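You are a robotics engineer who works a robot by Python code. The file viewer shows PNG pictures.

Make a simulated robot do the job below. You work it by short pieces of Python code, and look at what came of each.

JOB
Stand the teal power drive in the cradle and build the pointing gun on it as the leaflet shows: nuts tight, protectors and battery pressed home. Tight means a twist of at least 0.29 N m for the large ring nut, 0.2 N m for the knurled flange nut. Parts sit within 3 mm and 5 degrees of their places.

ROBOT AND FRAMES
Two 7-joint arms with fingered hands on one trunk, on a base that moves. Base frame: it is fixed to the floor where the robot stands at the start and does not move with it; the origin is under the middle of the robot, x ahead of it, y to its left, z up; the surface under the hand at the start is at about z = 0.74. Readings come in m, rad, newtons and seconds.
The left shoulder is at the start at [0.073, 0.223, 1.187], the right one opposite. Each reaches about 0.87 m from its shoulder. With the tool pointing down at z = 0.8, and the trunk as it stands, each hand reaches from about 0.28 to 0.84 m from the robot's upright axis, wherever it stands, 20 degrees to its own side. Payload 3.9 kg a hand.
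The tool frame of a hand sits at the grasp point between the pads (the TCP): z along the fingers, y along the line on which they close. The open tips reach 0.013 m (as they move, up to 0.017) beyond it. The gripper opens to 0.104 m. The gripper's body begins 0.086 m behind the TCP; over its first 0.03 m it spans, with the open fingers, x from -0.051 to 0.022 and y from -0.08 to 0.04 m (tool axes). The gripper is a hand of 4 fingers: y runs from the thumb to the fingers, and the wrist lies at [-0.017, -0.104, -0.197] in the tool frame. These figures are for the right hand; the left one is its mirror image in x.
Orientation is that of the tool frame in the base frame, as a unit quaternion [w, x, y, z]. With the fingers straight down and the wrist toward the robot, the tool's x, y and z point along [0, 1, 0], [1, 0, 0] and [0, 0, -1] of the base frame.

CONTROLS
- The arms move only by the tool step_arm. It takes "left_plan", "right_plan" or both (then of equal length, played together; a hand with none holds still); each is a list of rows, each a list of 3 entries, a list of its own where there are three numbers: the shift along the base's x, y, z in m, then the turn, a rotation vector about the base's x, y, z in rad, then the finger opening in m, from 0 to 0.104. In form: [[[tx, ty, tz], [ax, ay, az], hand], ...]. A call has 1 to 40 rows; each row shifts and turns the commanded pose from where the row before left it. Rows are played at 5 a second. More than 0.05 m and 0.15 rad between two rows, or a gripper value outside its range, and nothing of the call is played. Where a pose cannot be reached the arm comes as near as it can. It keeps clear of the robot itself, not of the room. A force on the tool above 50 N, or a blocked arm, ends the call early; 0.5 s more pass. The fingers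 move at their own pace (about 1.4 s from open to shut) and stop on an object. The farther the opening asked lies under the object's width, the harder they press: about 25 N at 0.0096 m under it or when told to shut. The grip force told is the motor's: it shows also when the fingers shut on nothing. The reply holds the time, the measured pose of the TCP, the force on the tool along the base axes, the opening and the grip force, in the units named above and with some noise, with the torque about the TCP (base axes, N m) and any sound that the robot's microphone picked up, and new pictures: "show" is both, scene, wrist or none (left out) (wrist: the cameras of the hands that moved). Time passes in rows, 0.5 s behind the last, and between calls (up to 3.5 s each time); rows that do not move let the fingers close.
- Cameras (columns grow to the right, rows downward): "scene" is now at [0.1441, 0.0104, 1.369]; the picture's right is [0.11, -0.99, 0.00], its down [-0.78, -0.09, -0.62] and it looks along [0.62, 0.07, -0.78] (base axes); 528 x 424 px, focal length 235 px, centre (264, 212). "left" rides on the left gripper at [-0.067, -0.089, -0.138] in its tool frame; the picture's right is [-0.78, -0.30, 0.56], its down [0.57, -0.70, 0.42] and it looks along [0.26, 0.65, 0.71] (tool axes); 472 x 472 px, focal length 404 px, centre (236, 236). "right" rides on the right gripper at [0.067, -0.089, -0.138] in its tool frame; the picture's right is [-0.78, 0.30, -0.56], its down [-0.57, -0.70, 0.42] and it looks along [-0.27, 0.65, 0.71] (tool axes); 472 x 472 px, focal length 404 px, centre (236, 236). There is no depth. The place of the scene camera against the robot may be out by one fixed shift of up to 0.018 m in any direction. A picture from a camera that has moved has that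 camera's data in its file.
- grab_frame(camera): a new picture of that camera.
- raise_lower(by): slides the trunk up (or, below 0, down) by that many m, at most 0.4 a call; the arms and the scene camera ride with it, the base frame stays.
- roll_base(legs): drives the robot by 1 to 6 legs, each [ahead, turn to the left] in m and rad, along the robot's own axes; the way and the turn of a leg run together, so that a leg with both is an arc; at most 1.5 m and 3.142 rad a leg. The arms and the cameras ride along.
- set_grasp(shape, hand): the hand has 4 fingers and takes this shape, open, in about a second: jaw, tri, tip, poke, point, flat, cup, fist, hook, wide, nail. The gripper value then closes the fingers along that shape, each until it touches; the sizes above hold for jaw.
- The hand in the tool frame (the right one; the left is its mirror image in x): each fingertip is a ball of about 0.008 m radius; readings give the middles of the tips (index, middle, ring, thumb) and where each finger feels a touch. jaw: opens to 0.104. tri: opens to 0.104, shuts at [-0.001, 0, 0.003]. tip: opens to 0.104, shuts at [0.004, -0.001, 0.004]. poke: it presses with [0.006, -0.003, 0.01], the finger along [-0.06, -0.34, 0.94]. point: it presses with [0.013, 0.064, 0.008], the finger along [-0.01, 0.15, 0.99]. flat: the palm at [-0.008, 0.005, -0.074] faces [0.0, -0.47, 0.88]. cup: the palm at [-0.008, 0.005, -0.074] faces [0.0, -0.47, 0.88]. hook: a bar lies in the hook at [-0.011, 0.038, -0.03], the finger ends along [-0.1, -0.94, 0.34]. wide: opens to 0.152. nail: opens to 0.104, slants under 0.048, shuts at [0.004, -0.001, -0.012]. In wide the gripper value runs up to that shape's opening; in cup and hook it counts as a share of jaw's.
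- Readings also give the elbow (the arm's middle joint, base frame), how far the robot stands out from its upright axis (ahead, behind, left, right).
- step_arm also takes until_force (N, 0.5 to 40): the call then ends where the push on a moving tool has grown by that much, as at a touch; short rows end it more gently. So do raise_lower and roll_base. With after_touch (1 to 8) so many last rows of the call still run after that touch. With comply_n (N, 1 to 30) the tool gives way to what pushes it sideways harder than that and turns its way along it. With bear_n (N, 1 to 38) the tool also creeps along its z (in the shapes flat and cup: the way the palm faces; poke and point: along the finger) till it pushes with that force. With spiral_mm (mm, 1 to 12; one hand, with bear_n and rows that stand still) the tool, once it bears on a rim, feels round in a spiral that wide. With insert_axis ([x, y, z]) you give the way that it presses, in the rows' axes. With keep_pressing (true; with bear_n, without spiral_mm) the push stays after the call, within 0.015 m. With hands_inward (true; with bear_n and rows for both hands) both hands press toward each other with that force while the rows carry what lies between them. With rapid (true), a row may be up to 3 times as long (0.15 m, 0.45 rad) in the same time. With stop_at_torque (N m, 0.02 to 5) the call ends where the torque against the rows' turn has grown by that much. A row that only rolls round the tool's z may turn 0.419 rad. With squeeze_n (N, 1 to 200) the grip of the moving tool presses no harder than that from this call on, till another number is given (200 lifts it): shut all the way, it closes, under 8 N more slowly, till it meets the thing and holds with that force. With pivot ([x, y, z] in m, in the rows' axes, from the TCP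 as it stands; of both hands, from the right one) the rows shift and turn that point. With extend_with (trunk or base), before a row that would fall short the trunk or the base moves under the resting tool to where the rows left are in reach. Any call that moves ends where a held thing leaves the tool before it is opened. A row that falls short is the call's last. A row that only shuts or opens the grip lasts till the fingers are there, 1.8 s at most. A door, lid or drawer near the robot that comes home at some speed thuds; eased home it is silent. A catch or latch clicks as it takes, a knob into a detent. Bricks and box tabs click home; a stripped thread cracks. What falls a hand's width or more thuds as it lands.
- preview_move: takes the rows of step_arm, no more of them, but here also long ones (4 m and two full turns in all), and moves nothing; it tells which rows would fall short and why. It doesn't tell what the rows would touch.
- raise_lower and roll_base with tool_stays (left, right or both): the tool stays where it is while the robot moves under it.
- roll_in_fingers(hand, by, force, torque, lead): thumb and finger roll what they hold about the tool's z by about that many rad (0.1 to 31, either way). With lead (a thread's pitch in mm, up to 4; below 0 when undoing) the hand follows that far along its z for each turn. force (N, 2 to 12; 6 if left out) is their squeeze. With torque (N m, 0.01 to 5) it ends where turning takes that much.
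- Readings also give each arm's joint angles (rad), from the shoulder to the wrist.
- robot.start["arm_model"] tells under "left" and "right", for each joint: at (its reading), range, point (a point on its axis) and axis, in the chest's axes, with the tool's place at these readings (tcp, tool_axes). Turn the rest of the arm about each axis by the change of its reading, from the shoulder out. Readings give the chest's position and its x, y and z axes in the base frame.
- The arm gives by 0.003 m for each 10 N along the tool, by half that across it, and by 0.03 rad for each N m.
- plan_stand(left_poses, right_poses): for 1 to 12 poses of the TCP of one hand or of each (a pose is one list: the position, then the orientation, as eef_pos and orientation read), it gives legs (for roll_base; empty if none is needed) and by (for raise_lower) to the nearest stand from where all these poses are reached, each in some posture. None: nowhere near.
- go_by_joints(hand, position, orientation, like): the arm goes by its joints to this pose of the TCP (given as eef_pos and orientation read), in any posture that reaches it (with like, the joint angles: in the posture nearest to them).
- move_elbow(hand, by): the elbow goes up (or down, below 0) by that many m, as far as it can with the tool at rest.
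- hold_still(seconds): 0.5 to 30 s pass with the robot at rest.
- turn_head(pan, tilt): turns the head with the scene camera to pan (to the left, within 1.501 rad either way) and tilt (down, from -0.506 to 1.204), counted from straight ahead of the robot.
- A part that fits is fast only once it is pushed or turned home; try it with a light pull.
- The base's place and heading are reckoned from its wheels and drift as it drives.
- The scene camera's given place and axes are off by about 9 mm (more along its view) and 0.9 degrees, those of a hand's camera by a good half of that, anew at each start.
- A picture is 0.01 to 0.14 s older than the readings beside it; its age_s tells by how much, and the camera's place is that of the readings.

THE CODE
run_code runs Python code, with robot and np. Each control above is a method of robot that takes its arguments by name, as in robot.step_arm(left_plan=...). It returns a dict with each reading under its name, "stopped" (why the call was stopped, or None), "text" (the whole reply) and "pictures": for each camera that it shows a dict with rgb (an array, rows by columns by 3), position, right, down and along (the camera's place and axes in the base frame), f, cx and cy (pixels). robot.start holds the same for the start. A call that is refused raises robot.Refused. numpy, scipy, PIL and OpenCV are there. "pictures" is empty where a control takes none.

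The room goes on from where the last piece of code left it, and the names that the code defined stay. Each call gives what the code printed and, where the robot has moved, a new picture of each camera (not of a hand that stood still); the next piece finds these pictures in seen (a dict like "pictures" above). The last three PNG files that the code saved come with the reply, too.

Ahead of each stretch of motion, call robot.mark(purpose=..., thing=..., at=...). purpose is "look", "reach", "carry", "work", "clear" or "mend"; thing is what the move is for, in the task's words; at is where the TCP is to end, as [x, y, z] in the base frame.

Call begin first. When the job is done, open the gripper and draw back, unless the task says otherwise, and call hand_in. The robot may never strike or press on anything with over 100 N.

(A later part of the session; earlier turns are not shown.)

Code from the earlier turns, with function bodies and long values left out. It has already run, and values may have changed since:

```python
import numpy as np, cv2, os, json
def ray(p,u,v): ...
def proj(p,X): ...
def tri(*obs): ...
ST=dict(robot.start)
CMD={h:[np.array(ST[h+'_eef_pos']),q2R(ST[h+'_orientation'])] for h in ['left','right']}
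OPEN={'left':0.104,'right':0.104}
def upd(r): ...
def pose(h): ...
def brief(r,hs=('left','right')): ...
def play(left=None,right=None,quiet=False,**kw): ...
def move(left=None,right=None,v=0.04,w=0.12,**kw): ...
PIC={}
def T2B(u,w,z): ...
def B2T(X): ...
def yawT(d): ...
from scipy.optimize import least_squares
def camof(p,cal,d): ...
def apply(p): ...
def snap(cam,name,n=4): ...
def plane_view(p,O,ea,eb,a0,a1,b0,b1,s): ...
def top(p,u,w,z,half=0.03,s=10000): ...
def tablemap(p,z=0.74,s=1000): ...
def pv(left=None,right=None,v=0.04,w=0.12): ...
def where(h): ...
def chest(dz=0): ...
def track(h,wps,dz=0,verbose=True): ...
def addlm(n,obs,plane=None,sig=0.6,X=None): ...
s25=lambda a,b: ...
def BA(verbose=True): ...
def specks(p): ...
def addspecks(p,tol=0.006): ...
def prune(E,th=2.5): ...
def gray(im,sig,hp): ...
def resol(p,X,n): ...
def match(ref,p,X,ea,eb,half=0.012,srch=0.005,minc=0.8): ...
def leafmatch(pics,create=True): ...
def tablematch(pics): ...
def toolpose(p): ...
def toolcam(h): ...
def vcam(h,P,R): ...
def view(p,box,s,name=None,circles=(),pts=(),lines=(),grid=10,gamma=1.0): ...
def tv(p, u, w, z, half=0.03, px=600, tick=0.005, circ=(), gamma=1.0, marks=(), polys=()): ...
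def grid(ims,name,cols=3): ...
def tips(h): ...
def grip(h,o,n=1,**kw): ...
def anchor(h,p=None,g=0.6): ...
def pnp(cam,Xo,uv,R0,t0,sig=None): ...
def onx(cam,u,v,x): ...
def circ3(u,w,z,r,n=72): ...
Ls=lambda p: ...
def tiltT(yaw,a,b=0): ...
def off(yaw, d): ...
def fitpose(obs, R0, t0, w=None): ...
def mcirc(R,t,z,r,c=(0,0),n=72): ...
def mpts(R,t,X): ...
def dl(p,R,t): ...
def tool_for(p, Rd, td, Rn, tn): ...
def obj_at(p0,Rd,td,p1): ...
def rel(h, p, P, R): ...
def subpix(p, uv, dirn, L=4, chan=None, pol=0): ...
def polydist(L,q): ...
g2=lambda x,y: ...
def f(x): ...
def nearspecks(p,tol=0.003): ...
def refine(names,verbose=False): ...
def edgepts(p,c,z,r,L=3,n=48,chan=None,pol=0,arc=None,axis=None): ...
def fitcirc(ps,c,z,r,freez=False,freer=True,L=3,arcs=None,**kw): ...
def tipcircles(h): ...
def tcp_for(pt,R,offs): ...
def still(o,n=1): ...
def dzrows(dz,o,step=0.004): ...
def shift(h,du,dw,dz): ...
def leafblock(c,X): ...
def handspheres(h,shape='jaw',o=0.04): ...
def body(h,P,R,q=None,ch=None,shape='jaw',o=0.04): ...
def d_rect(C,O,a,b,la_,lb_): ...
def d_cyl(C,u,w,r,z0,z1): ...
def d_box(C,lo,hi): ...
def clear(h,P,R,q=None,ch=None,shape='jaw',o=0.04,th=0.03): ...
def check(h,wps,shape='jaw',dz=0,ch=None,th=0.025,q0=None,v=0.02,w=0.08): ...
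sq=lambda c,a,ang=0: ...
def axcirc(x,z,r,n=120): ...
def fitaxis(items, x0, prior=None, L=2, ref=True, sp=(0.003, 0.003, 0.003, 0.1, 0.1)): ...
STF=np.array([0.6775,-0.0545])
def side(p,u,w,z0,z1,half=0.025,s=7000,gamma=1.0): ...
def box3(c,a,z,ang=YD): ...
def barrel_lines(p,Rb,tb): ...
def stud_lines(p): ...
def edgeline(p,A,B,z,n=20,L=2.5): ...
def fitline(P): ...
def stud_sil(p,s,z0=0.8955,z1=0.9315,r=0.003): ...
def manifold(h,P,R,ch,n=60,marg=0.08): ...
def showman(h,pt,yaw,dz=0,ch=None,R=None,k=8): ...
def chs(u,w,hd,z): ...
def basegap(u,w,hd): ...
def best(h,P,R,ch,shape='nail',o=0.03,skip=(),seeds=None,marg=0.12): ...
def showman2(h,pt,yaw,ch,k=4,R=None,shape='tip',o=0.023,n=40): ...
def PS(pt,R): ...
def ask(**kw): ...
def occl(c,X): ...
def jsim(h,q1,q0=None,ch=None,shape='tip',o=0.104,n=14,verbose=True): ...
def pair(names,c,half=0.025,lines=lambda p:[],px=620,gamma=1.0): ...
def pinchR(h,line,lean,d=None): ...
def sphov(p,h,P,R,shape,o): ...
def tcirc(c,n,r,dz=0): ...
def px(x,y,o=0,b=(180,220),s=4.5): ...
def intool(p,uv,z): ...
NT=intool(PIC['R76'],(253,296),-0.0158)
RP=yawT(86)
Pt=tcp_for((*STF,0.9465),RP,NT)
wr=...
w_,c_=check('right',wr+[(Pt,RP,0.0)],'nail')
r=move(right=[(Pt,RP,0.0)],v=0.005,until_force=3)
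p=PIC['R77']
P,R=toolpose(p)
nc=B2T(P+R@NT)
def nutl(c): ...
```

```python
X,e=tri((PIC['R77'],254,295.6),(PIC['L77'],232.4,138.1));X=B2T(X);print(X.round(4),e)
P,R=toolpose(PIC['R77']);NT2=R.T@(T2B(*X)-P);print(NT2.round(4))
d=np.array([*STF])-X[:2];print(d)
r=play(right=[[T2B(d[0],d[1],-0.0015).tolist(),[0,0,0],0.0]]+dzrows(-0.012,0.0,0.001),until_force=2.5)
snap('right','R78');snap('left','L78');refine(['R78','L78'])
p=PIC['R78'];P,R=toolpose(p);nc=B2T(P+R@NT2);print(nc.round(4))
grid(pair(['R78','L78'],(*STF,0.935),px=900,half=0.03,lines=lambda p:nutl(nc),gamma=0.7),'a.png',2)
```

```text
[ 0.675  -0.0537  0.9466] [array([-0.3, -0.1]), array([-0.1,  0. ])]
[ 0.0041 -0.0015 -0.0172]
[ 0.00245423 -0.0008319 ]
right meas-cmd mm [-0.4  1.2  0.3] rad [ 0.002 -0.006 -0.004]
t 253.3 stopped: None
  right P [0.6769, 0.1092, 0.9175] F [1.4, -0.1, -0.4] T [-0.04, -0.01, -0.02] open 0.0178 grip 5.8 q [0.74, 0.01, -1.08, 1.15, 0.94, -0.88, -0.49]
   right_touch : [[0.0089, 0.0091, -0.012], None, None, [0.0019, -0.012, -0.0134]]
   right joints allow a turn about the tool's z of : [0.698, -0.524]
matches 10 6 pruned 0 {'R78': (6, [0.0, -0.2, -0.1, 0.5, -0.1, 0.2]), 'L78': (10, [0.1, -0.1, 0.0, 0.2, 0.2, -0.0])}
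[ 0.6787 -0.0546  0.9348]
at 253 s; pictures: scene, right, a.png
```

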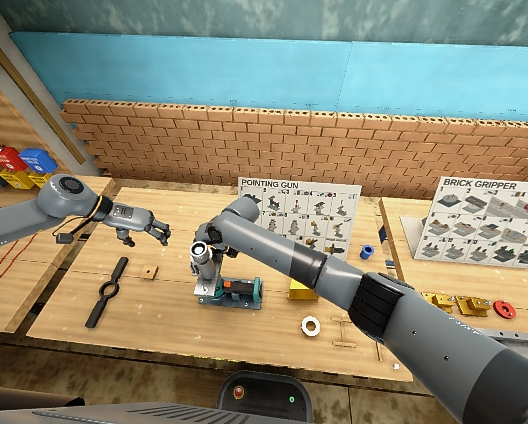

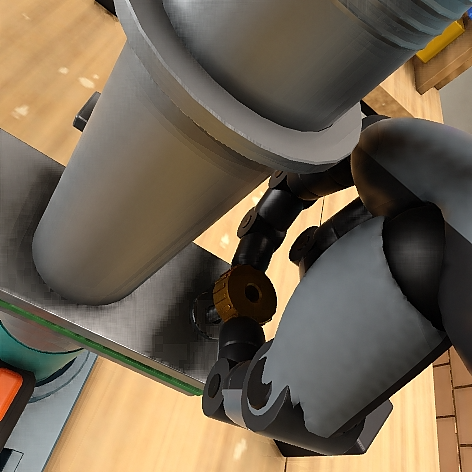

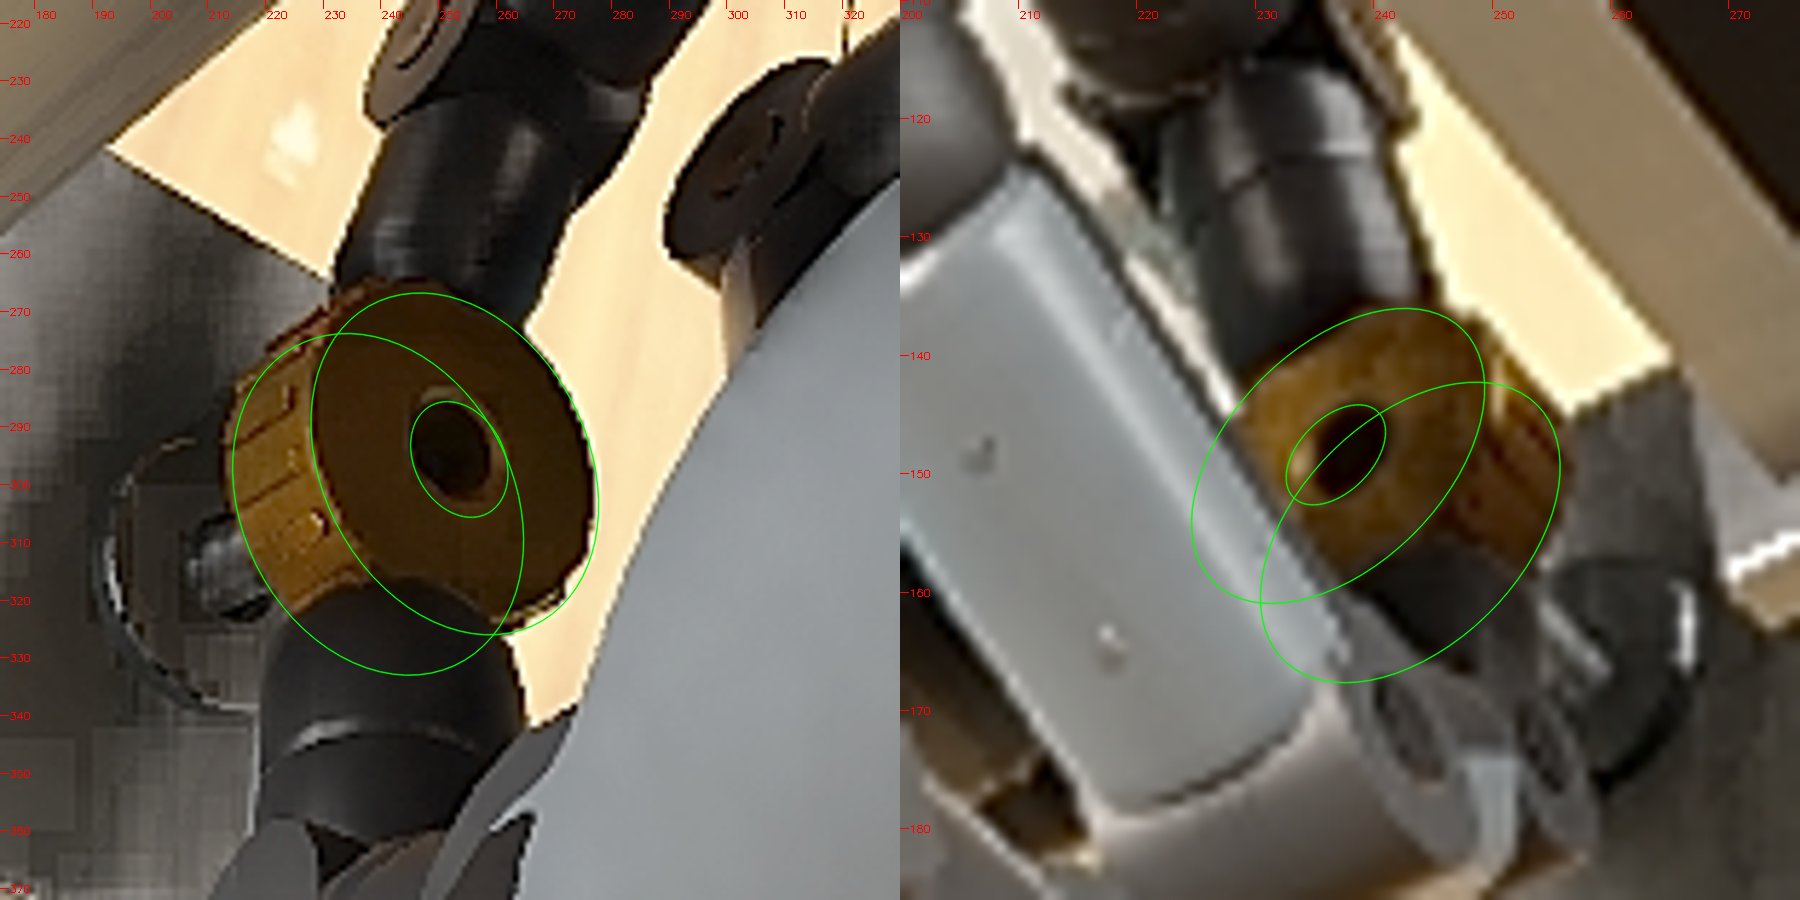

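```python
r=play(right=[[T2B(-0.0008,0.0002,-0.002).tolist(),[0,0,0],0.0]]+dzrows(-0.0165,0.0,0.0015),until_force=2.5)
snap('right','R79');snap('left','L79');refine(['R79','L79'])
p=PIC['R79'];P,R=toolpose(p);nc=B2T(P+R@NT2);print(nc.round(4))
grid(pair(['R79','L79'],(*STF,0.925),px=900,half=0.03,lines=lambda p:nutl(nc),gamma=0.7),'a.png',2)
```

```text
right meas-cmd mm [-0.9  1.2  8.2] rad [ 0.002 -0.006 -0.004]
t 255.7 stopped: stopped in row 9 (right hand): the force on the tool changed by as much as was asked; the commanded pose now lies on the row's line, as far along as the tool got
  right P [0.6755, 0.1092, 0.9069] F [-2.1, 1.6, -0.2] T [-0.04, -0.01, -0.01] open 0.0178 grip 6.1 q [0.74, -0.0, -1.09, 1.12, 0.95, -0.86, -0.51]
   right_touch : [[0.0081, 0.0093, -0.0118], None, None, [0.0022, -0.0121, -0.0132]]
   right joints allow a turn about the tool's z of : [0.698, -0.524]
   stopped in row 9 (right hand) : the force on the tool changed by as much as was asked; the commanded pose now lies on the row's line, as far along as the tool got
matches 9 7 pruned 0 {'R79': (4, [-0.0, 0.1, 0.0, -0.1, -0.0, -0.2]), 'L79': (12, [-0.0, 0.2, -0.0, -0.3, 0.1, -0.3])}
[ 0.6773 -0.0546  0.9244]
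at 256 s; pictures: scene, right, a.png
```

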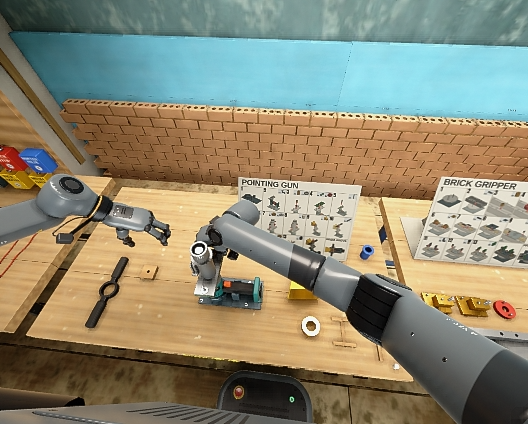

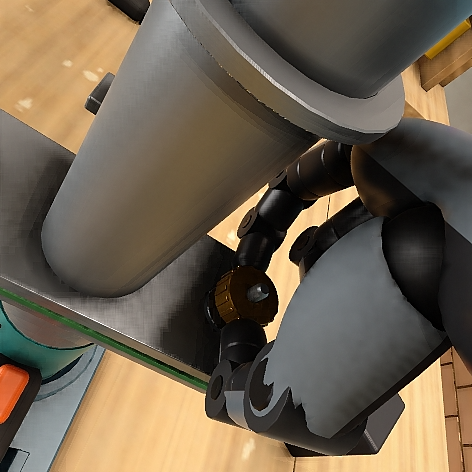

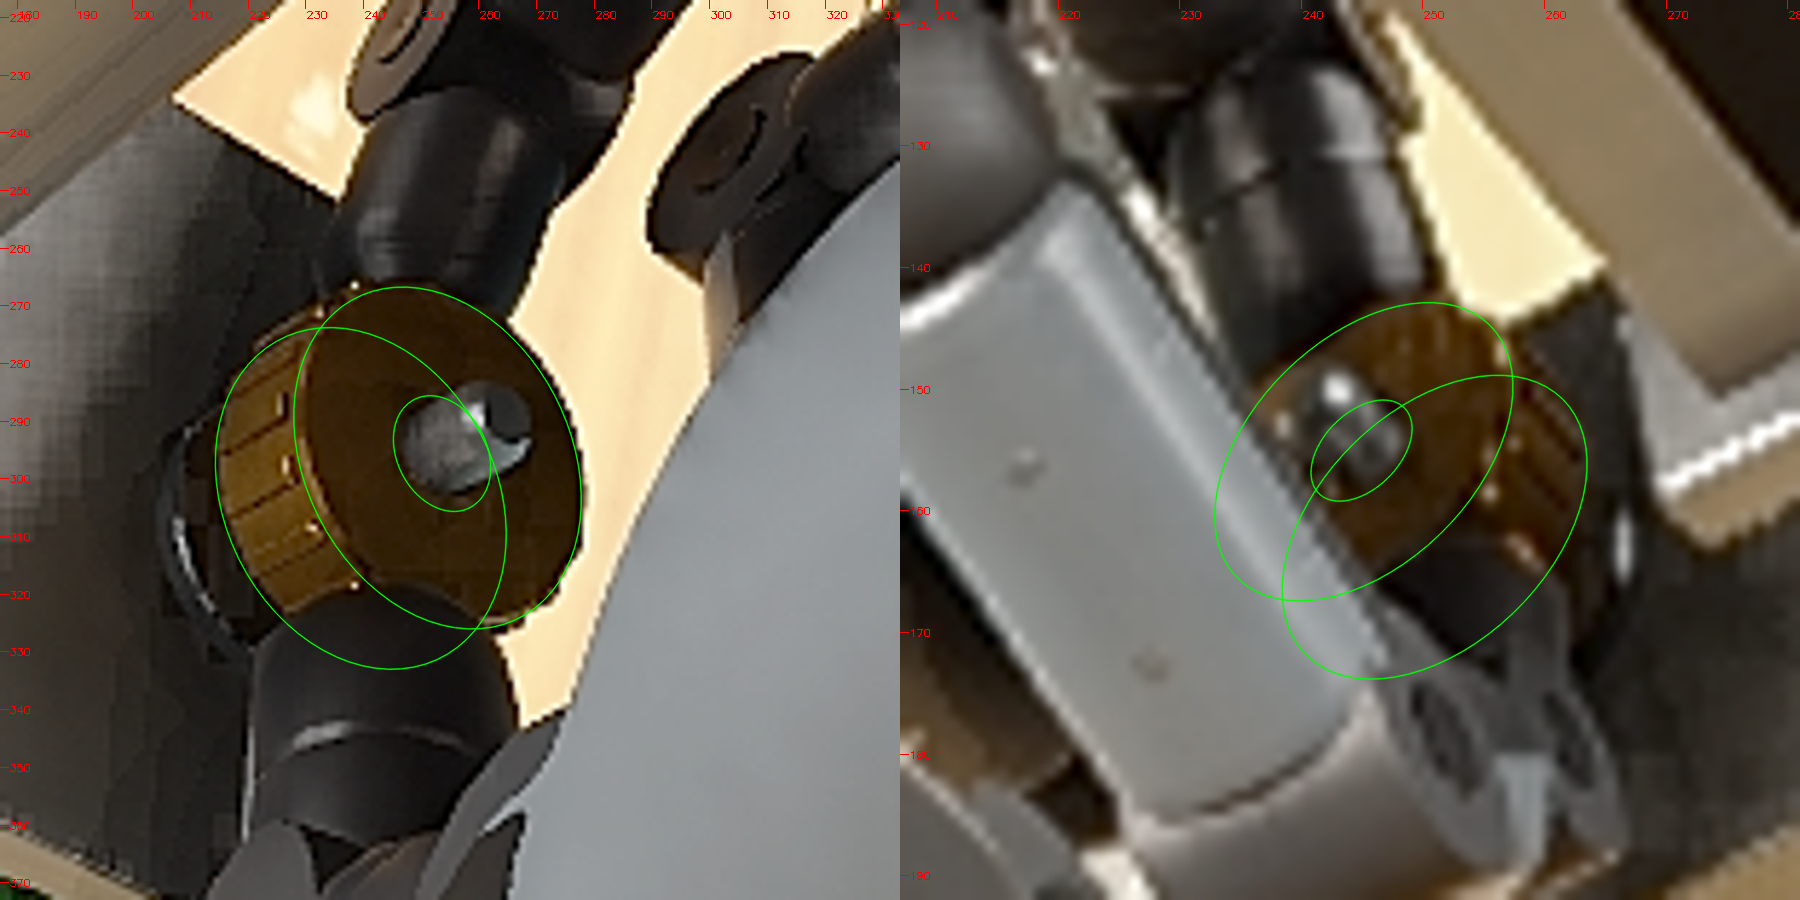

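```python
robot.mark(purpose='work',thing='knurled flange nut',at=(CMD['right'][0]+[0,0,-0.007]).tolist())
r=play(right=still(0.0,3),bear_n=3)
z0=r['right_eef_pos'][2]
r=upd(robot.roll_in_fingers(hand='right',by=6.28,force=6,torque=0.22,lead=1.0));brief(r,['right']);print(r['text'][:700])
CMD['right']=list(pose('right'));OPEN['right']=r['right_opening']
snap('right','R80');snap('left','L80');refine(['R80','L80'])
grid(pair(['R80','L80'],(*STF,0.925),px=900,half=0.03,lines=lambda p:nutl((*STF,0.9244)),gamma=0.7),'a.png',2)
```

```text
right meas-cmd mm [ 1.  -0.3  0.5] rad [0. 0. 0.]
t 256.4 stopped: None
  right P [0.6765, 0.1089, 0.9074] F [-1.2, 2.2, 3.1] T [-0.01, 0.01, -0.02] open 0.0179 grip 5.8 q [0.74, -0.0, -1.09, 1.11, 0.95, -0.85, -0.51]
   left_mean force : [0.26, -0.1, -0.05]
   right_mean force : [-0.43, 1.8, 1.62]
   right_touch : [[0.0081, 0.0087, -0.0115], None, None, [0.0017, -0.0114, -0.0129]]
   right joints allow a turn about the tool's z of : [0.698, -0.524]
t 319.5 stopped: None
  right P [0.6762, 0.108, 0.9027] F [0.3, 0.7, 0.3] T [-0.02, -0.03, -0.02] open 0.0275 grip 0.1 q [0.68, 0.04, -1.19, 1.21, 0.58, -0.77, 0.09]
   left_mean force : [0.12, -0.03, 0.0]
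   right_mean force : [-0.03, -0.22, -0.29]
   fingers rolled : 2.478
   strokes : 8
clock: 319.5
left_eef_pos: [0.6098, 0.2612, 0.9995]
left_orientation: [0.001, 0.969, 0.248, 0.001]
left_contact_force: [0.8, 0.2, 0.0]
left_mean force: [0.12, -0.03, 0.0]
left_wrist_torque: [-0.01, 0.03, 0.01]
left_opening: 0.0755
left_gripper_force: 0.0
left_shape: tri
left_fingertips: [[-0.0109, 0.0451, 0.0038], [0.0111, 0.0449, 0.0039], [0.0302, -0.007, -0.0539], [0.0, -0.0459, 0.0036]]
left_joint angles: [0.269, 1.433, -0.822, 1.461, -0.857, 0.934, 1.429]
left_elbow: [0.2656, 0.3194, 1.346]
right_eef_pos: [0.6762, 0.108, 0.9027]
right_orientation: [0.003, 0.092, 0.996, 0.0]
right_contact_force: [0.3, 0.7, 0.3]
right_mean force: [-0.03, -0.22, -0.29]
right_wrist_torque: [-0.02, -0.03, -0.
matches 5 11 pruned 0 {'R80': (0, [0.0, 0.0, 0.0, 0.0, 0.0, 0.0]), 'L80': (16, [0.1, 0.1, -0.1, -0.2, 0.3, -0.2])}
at 320 s; pictures: scene, right, a.png
```

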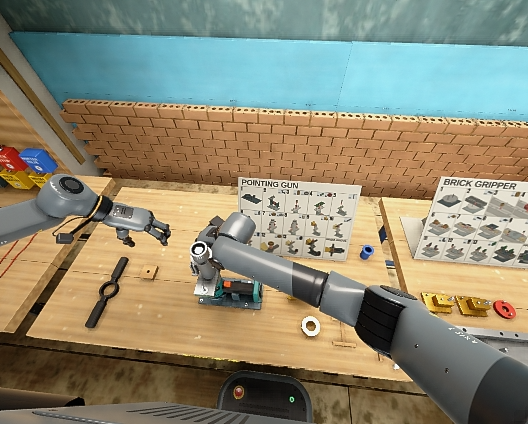

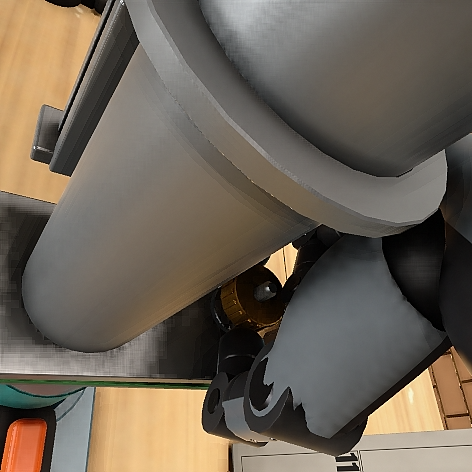

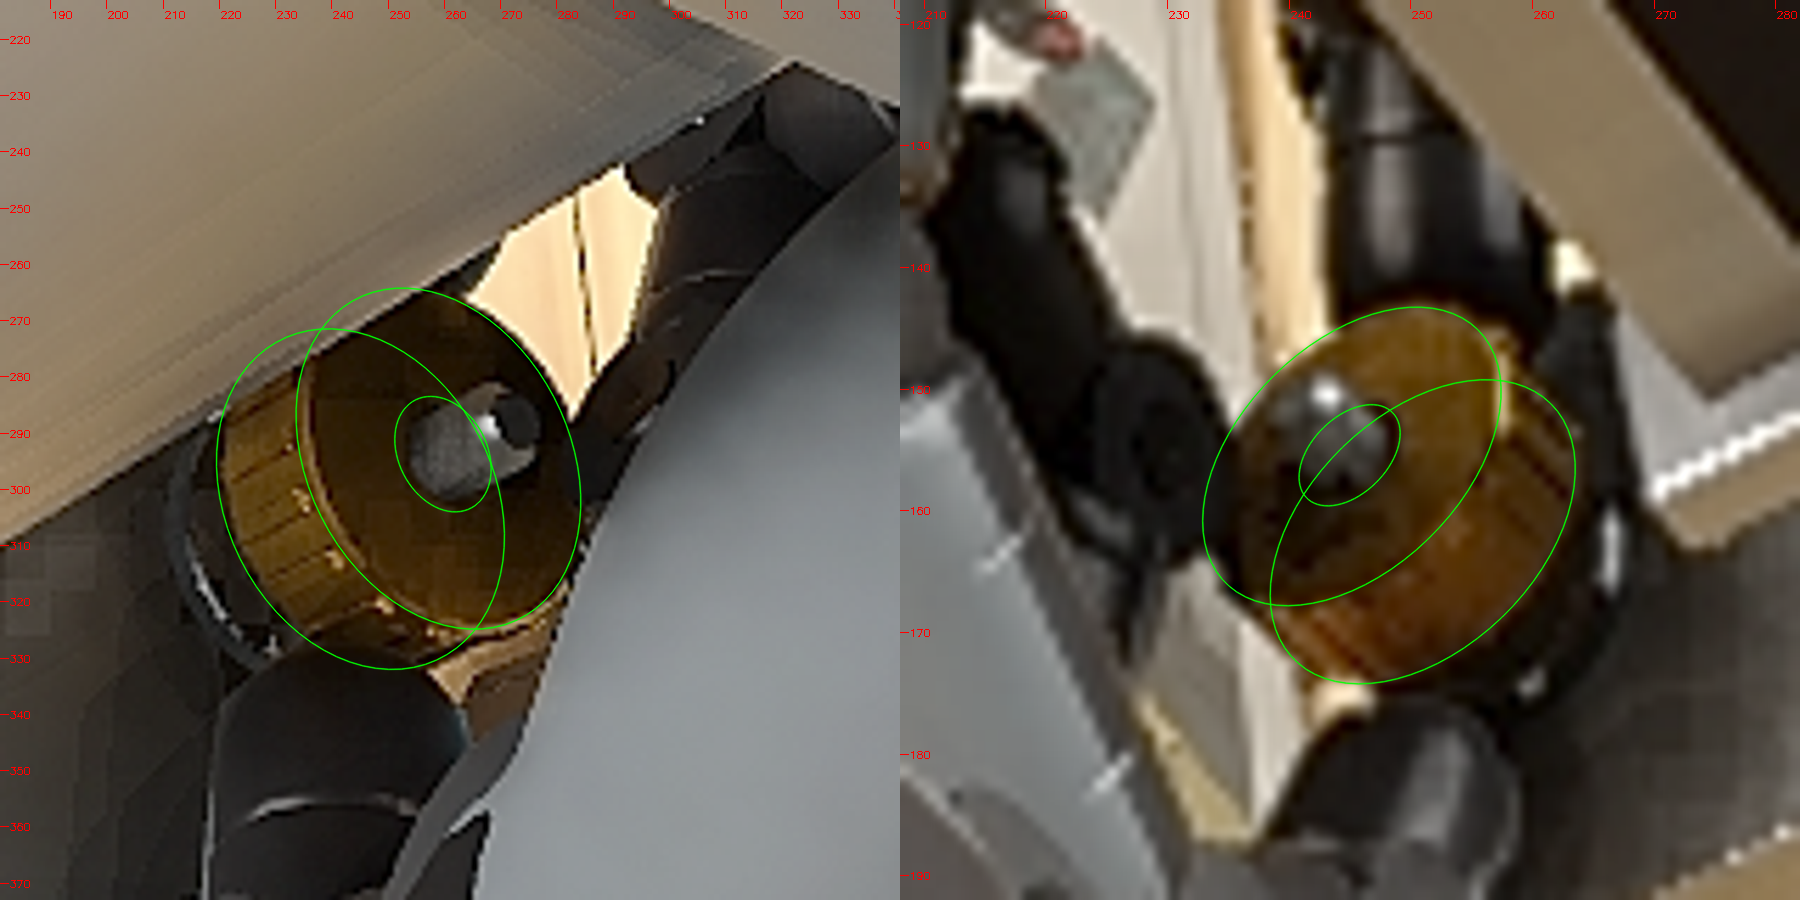

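```python
print(r['text'][700:]);where('right');print(tips('right').round(4))
X,e=tri((PIC['R80'],260.3,293.3),(PIC['L80'],245,155));print(B2T(X).round(4),e)
grid([view(PIC['L80'],(100,0,340,240),3.6,gamma=0.7,grid=20),view(PIC['R80'],(0,0,472,472),1.85,gamma=0.6,grid=50)],'a.png',2)
```

```text
02]
right_opening: 0.0275
right_gripper_force: 0.1
right_shape: nail
right_fingertips: [[0.0099, 0.0197, -0.0116], [-0.0112, -0.0027, -0.0457], [-0.0301, -0.0071, -0.0542], [-0.0007, -0.023, -0.0134]]
right_joint angles: [0.677, 0.038, -1.194, 1.206, 0.578, -0.768, 0.093]
right_elbow: [0.553, -0.3173, 1.1723]
trunk travel left (down, up): [-0.848, 0.092]
robot x, y, heading: [0.2568, -0.2024, 0.239]
stands out: [0.537, 0.235, 0.58, 0.287]
chest position: [0.2557, -0.1996, 1.3955]
chest axes: [[0.9722, 0.2342, -0.0001], [-0.2342, 0.9722, -0.0002], [0.0001, 0.0002, 1.0]]
head pan, tilt: [0.11, 0.902]
fingers rolled: 2.478
strokes: 8
right T [ 0.6826 -0.0545  0.9027] yaw 65.8 z-axis [ 0.006 -0.002 -1.   ]
[[ 0.6816 -0.0324  0.9143]
 [ 0.6915 -0.0614  0.9485]
 [ 0.7068 -0.0732  0.9571]
 [ 0.6737 -0.0757  0.9161]]
[ 0.6773 -0.0545  0.9248] [array([-0.2, -0. ]), array([-0.1, -0. ])]
at 320 s; pictures: a.png
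```

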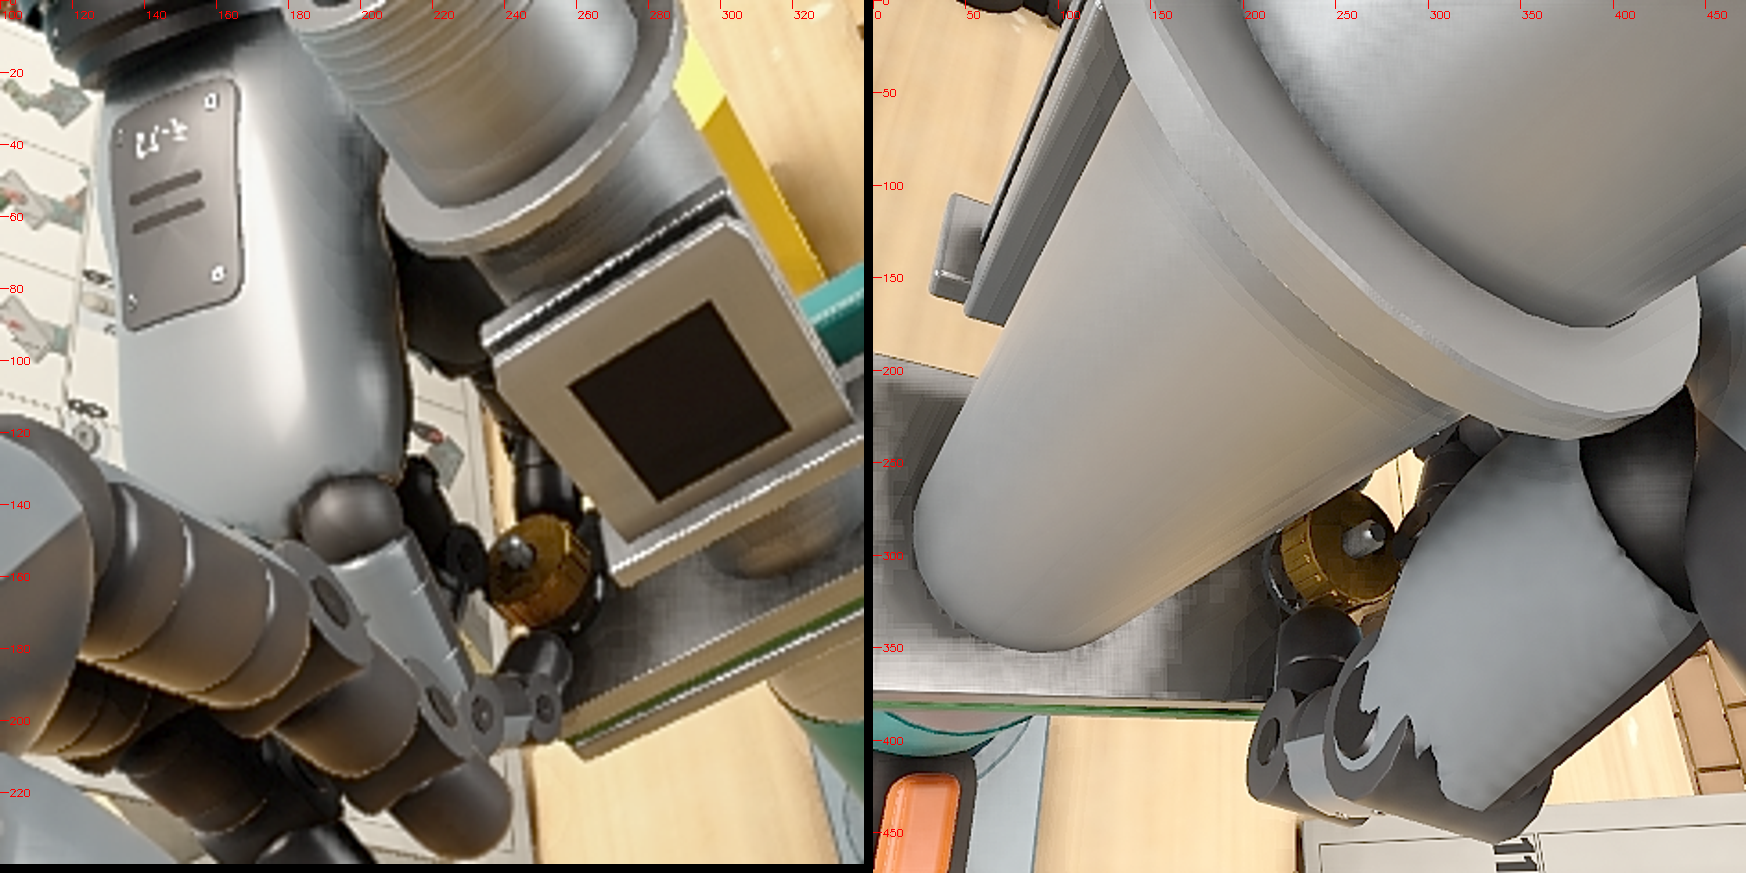

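```python
NM=np.array([0.0045,-0.001,-0.0125])
p=PIC['R80'];P1,R1=rel('right',p,tcp_for((*STF,0.9198),yawT(84),NM),yawT(84))
r=move(right=[(P1,R1,0.030)],v=0.004,w=0.1);where('right')
t0=ST['clock']
r=upd(robot.roll_in_fingers(hand='right',by=6.28,force=6,lead=1.0));brief(r,['right']);where('right')
CMD['right']=list(pose('right'));OPEN['right']=r['right_opening']
snap('right','R81');snap('left','L81');refine(['R81','L81'])
grid(pair(['R81','L81'],(*STF,0.925),px=900,half=0.03,lines=lambda p:nutl((*STF,0.9248)),gamma=0.7),'a.png',2)
```

```text
right meas-cmd mm [ 0.4 -0.2  0.2] rad [ 0.001 -0.006 -0.004]
t 320.8 stopped: None
  right P [0.6763, 0.1079, 0.9073] F [-0.5, 0.2, -0.7] T [-0.04, 0.03, 0.01] open 0.0298 grip 0.1 q [0.81, 0.05, -1.21, 1.15, 1.0, -0.77, -0.37]
   right joints allow a turn about the tool's z of : [0.873, -0.524]
right T [ 0.6827 -0.0546  0.9073] yaw 83.7 z-axis [ 0.006  0.001 -1.   ]
t 382.4 stopped: None
  right P [0.6715, 0.1084, 0.9063] F [-0.7, 0.2, 0.3] T [0.04, 0.0, 0.01] open 0.0311 grip 0.0 q [0.62, 0.02, -1.2, 1.23, 0.34, -0.84, 0.43]
   left_mean force : [-0.03, 0.07, -0.15]
   right_mean force : [-0.39, 0.15, 0.03]
   fingers rolled : 4.712
   strokes : 9
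right T [ 0.6781 -0.053   0.9063] yaw 52.8 z-axis [-0.015 -0.013 -1.   ]
matches 6 14 pruned 0 {'R81': (1, [0.0, -0.1, -0.0, 0.1, 0.0, 0.1]), 'L81': (19, [0.1, -0.0, -0.1, 0.2, 0.2, -0.3])}
at 382 s; pictures: scene, right, a.png
```

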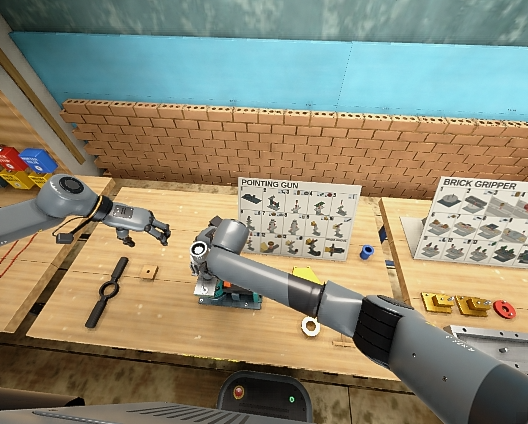

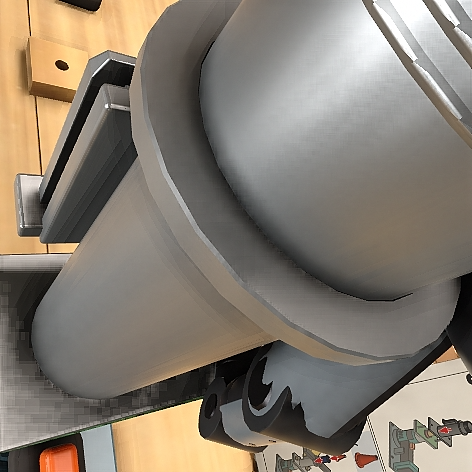

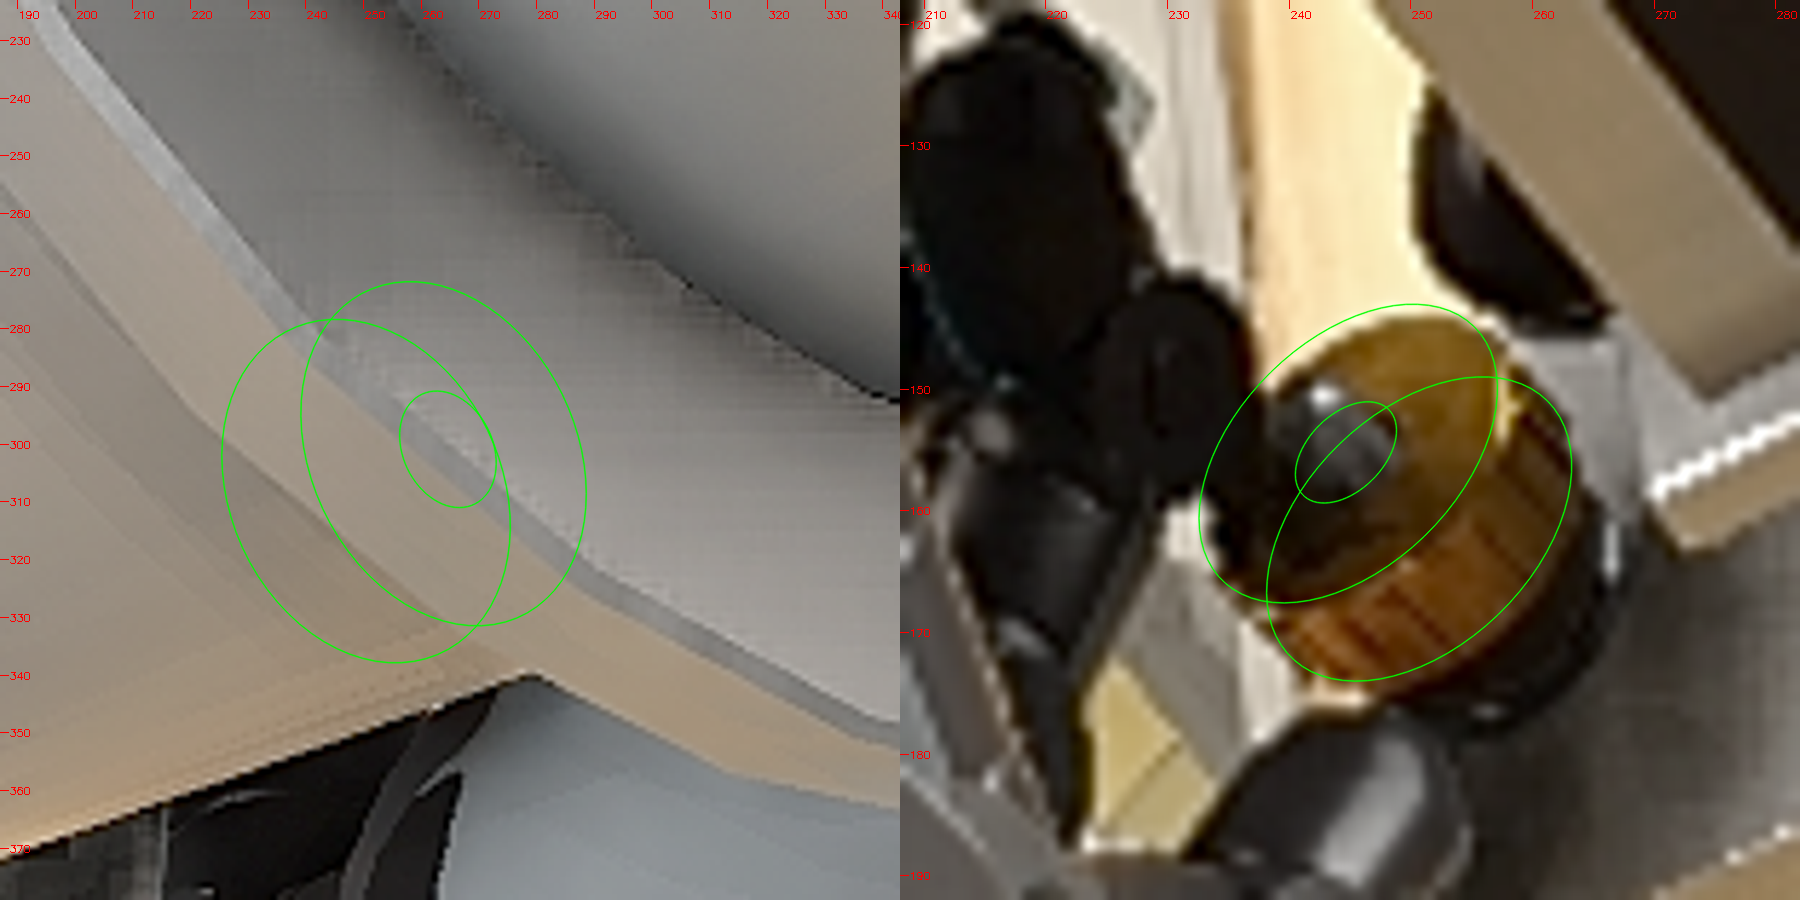

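```python
def nutz(p,s,z0,r=0.0120):
    # height of the nut's top from one picture, its axis being known
    x=np.array([s[0],s[1],z0,r]);pts=edgepts(p,x[:2],x[2],x[3],2,arc=None)
    f=lambda y:np.array([polydist(proj(p,circ3(s[0],s[1],y[0],r,n=120)),q) for q in pts])
    return least_squares(f,[z0],loss='cauchy',f_scale=0.3,x_scale=0.001).x[0]
print([round(nutz(PIC[n],STF,0.9243),4) for n in('L79','L80','L81')])
print(ST['right_fingertips'])
def rub(h,S,R,mid,d,a,z0,z1,n,rho=0.0173,th=40,o=0.024,na=4):
    # closed loops of the pinch's middle: the index, then the thumb, rolls along the rim clockwise
    y=B2T(R@d)[:2];y/=np.linalg.norm(y);x=np.array([y[1],-y[0]]);pts=[]
    for k in range(n):
        for s in(1,-1):
            for t in np.radians(np.linspace(-th,th,na+1)): pts.append(s*(rho*np.sin(t)*x+(rho*np.cos(t)-a)*y))
            pts.append(s*(rho*np.sin(t)+0.001)*x)
    z=np.linspace(z0,z1,len(pts));return [tcp_for((S[0]+c[0],S[1]+c[1],zz),R,mid) for c,zz in zip(pts,z)]
ND={'right':np.array([0.0085,0.0405,0.001]),'left':np.array([-0.0085,0.0405,0.001])}
NM={'right':np.array([0.0047,-0.0013,-0.0124]),'left':np.array([-0.0047,-0.0013,-0.0124])}
for line,lean in((90,0),(90,6),(90,9),(95,9)):
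    R=pinchR('right',line,lean,ND['right']);o={}
    for P in rub('right',STF,R,NM['right'],ND['right'],0.0206,0.918,0.9135,1):
        for k,v in clear('right',P,R,None,None,'nail',0.024,0.03).items(): o[k]=min(o.get(k,1),v[0])
    print(line,lean,B2T(R[:,2]).round(2),o)
```

```text
[np.float64(0.9248), np.float64(0.9241), np.float64(0.9235)]
[[0.0093, 0.0219, -0.0121], [-0.0113, -0.0038, -0.0455], [-0.0301, -0.0071, -0.0542], [0.0002, -0.0244, -0.0117]]
90 0 [-0.    0.02 -1.  ] {'drive': 0.0, 'barrel': -0.004}
90 6 [-0.1   0.02 -0.99] {'drive': 0.0, 'barrel': 0.007}
90 9 [-0.16  0.02 -0.99] {'drive': 0.0, 'barrel': 0.012}
95 9 [-0.16  0.01 -0.99] {'drive': 0.0, 'barrel': 0.012}
at 382 s; pictures: none, as the robot has not moved
```

```python
RR=pinchR('right',90,9,ND['right'])
def rows_to(h,pts,R,o,off=np.zeros(3)):
    P=CMD[h][0];rows=[]
    for q in pts: rows.append([(q+off-P).tolist(),[0,0,0],o]);P=q+off
    return rows
Pc=tcp_for((*STF,0.9185),RR,NM['right'])
r=move(right=[(Pc,RR,0.024)],v=0.004,w=0.12);snap('right','R82');refine(['R82'])
P,R=toolpose(PIC['R82']);off=CMD['right'][0]-P;print('cmd-est',B2T(off).round(4),ST['right_fingertips'])
t=np.array(ST['right_fingertips']);print('half distance',np.linalg.norm(t[0]-t[3])/2,'mid',(t[0]+t[3])/2)
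```

```text
right meas-cmd mm [-1.5 -0.7  0.7] rad [ 0.003 -0.004  0.003]
t 383.8 stopped: None
  right P [0.6724, 0.1073, 0.9062] F [-0.5, 0.2, -0.4] T [0.0, 0.0, 0.05] open 0.025 grip 0.0 q [0.83, 0.03, -1.17, 1.06, 1.15, -0.81, -0.36]
   right joints allow a turn about the tool's z of : [1.047, -0.349]
matches 3 0 pruned 0 {'R82': (3, [0.0, 0.2, 0.1, -0.5, -0.0, -0.0])}
cmd-est [ 0.0017  0.0003 -0.0007] [[0.0086, 0.0192, -0.0125], [-0.011, -0.0028, -0.046], [-0.0301, -0.0071, -0.0542], [0.0012, -0.0209, -0.0138]]
half distance 0.020398897029006248 mid [ 0.0049  -0.00085 -0.01315]
at 384 s; pictures: scene, right
```

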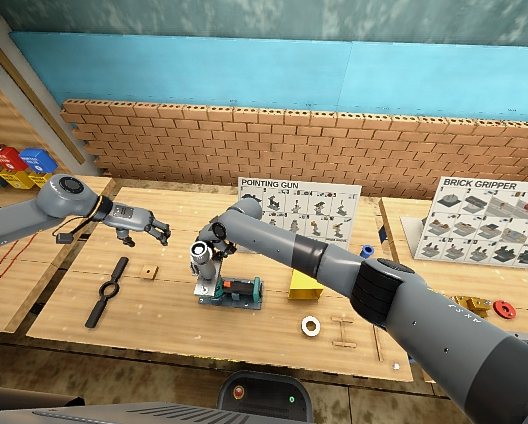

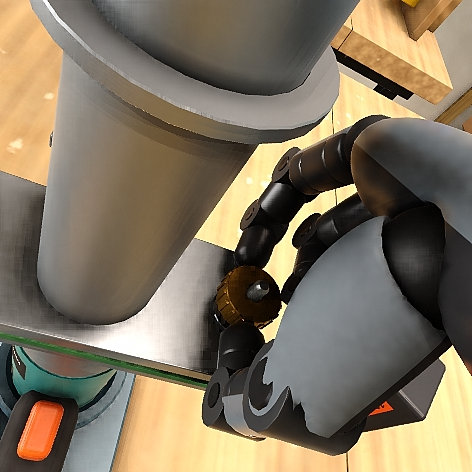

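```python
def rub(h,S,R,mid,d,a,z0,z1,n,rho=0.0173,t0=-25,t1=45,na=4):
    # closed loops of the pinch's middle: the index, then the thumb, rolls along the rim clockwise; x points the index's way
    y=B2T(R@d)[:2];y/=np.linalg.norm(y);x=np.array([y[1],-y[0]]);pts=[];T=np.radians(np.linspace(t0,t1,na+1))
    for k in range(n):
        for s in(1,-1):
            for t in T[::s]: pts.append(rho*np.sin(t)*x+s*(rho*np.cos(t)-a)*y)
            pts.append((rho*np.sin(t)+s*0.001)*x)
    z=np.linspace(z0,z1,len(pts));return [tcp_for((S[0]+c[0],S[1]+c[1],zz),R,mid) for c,zz in zip(pts,z)]
off=T2B(0.0007,0.0003,-0.0007)
r=play(right=rows_to('right',rub('right',STF,RR,NM['right'],ND['right'],0.0205,0.9185,0.9172,3),RR,0.024,off))
snap('left','L83');snap('right','R83');refine(['L83','R83']);print(nutz(PIC['L83'],STF,0.9225))
grid(pair(['R83','L81','L83'],(*STF,0.925),px=620,half=0.03,lines=lambda p:nutl((*STF,0.9235))[:1],gamma=0.7),'a.png',3)
```

```text
right meas-cmd mm [-1.4 -0.2  2.9] rad [ 0.001 -0.004  0.001]
t 391.6 stopped: None
  right P [0.665, 0.1063, 0.9064] F [0.6, 0.8, -0.1] T [-0.03, 0.01, 0.01] open 0.024 grip 0.0 q [0.87, 0.07, -1.26, 1.11, 1.19, -0.75, -0.29]
   right_touch : [None, [-0.0043, 0.0004, -0.0244], None, None]
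   right joints allow a turn about the tool's z of : [1.222, -0.349]
matches 9 9 pruned 0 {'L83': (15, [-0.0, 0.0, -0.1, 0.1, 0.1, -0.4]), 'R83': (3, [0.0, 0.1, 0.0, -0.3, 0.1, -0.1])}
0.9236547373276162
at 392 s; pictures: scene, right, a.png
```

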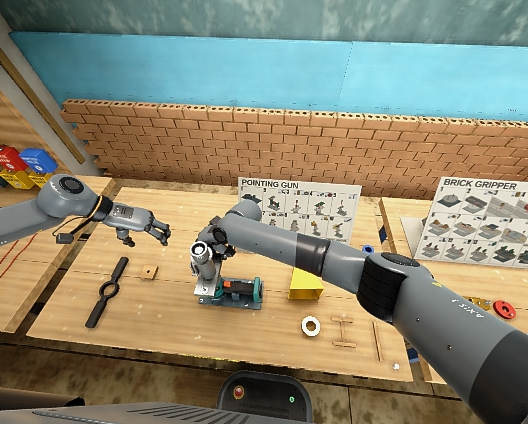

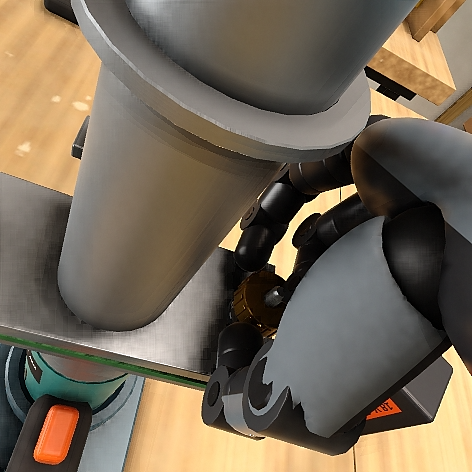

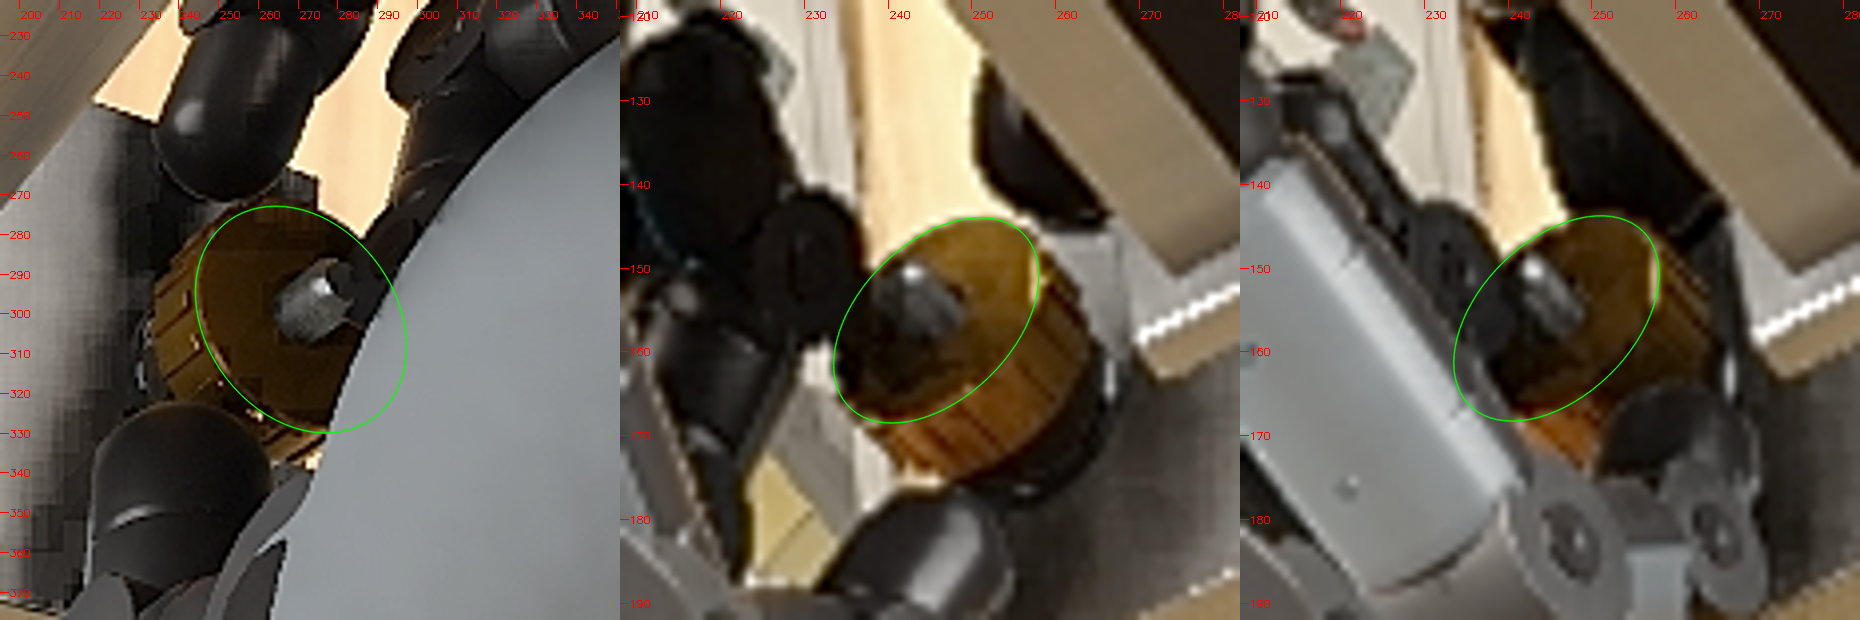

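```python
RR=pinchR('right',90,4,ND['right']);off=np.zeros(3)
pts=rub('right',STF,RR,NM['right'],ND['right'],0.0205,0.9195,0.9195,1,rho=0.0158,t0=-8,t1=40,na=4)
r=move(right=[(pts[0],RR,0.024)],v=0.004,quiet=True)
ims=[]
for i in range(5):
    if i: r=play(right=rows_to('right',[pts[i]],RR,0.024),quiet=True)
    p=snap('right','R84_%d'%i,2);P,R=toolpose(p);t=np.array(ST['right_fingertips'])
    c=B2T(P+R@t[0])-[*STF,0];F=B2T(np.array(r['right_contact_force']))
    print(i,'index from stud',(c[:2]*1000).round(1),'rho',round(np.hypot(*c[:2])*1000,1),'z',c[2].round(4),'F',F.round(1),'grip',r['right_gripper_force'],'touch',r.get('right_touch'))
    ims.append(tv(p,*STF,0.9235,0.02,380,gamma=0.55))
grid(ims,'a.png',5)
```

```text
0 index from stud [-3.  17.7] rho 17.9 z 0.9205 F [-2.   1.5 -1.1] grip 0.1 touch [[0.0082, 0.0132, -0.0108], None, None, None]
1 index from stud [-0.2 17.4] rho 17.4 z 0.9205 F [-0.8  3.4 -0.1] grip 0.1 touch [[0.0078, 0.0149, -0.0121], None, None, None]
2 index from stud [ 2.1 17.6] rho 17.7 z 0.9211 F [-1.   3.5 -1. ] grip 0.0 touch [[0.0081, 0.0143, -0.012], None, None, None]
3 index from stud [ 4.2 14.2] rho 14.8 z 0.9203 F [-0.7  5.2 -1.4] grip 0.0 touch [[0.0092, 0.0147, -0.0109], None, None, None]
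4 index from stud [ 9.1 12.6] rho 15.5 z 0.9214 F [-0.5  5.1 -0.3] grip 0.1 touch [[0.0121, 0.0138, -0.0079], None, None, None]
at 395 s; pictures: scene, right, a.png
```

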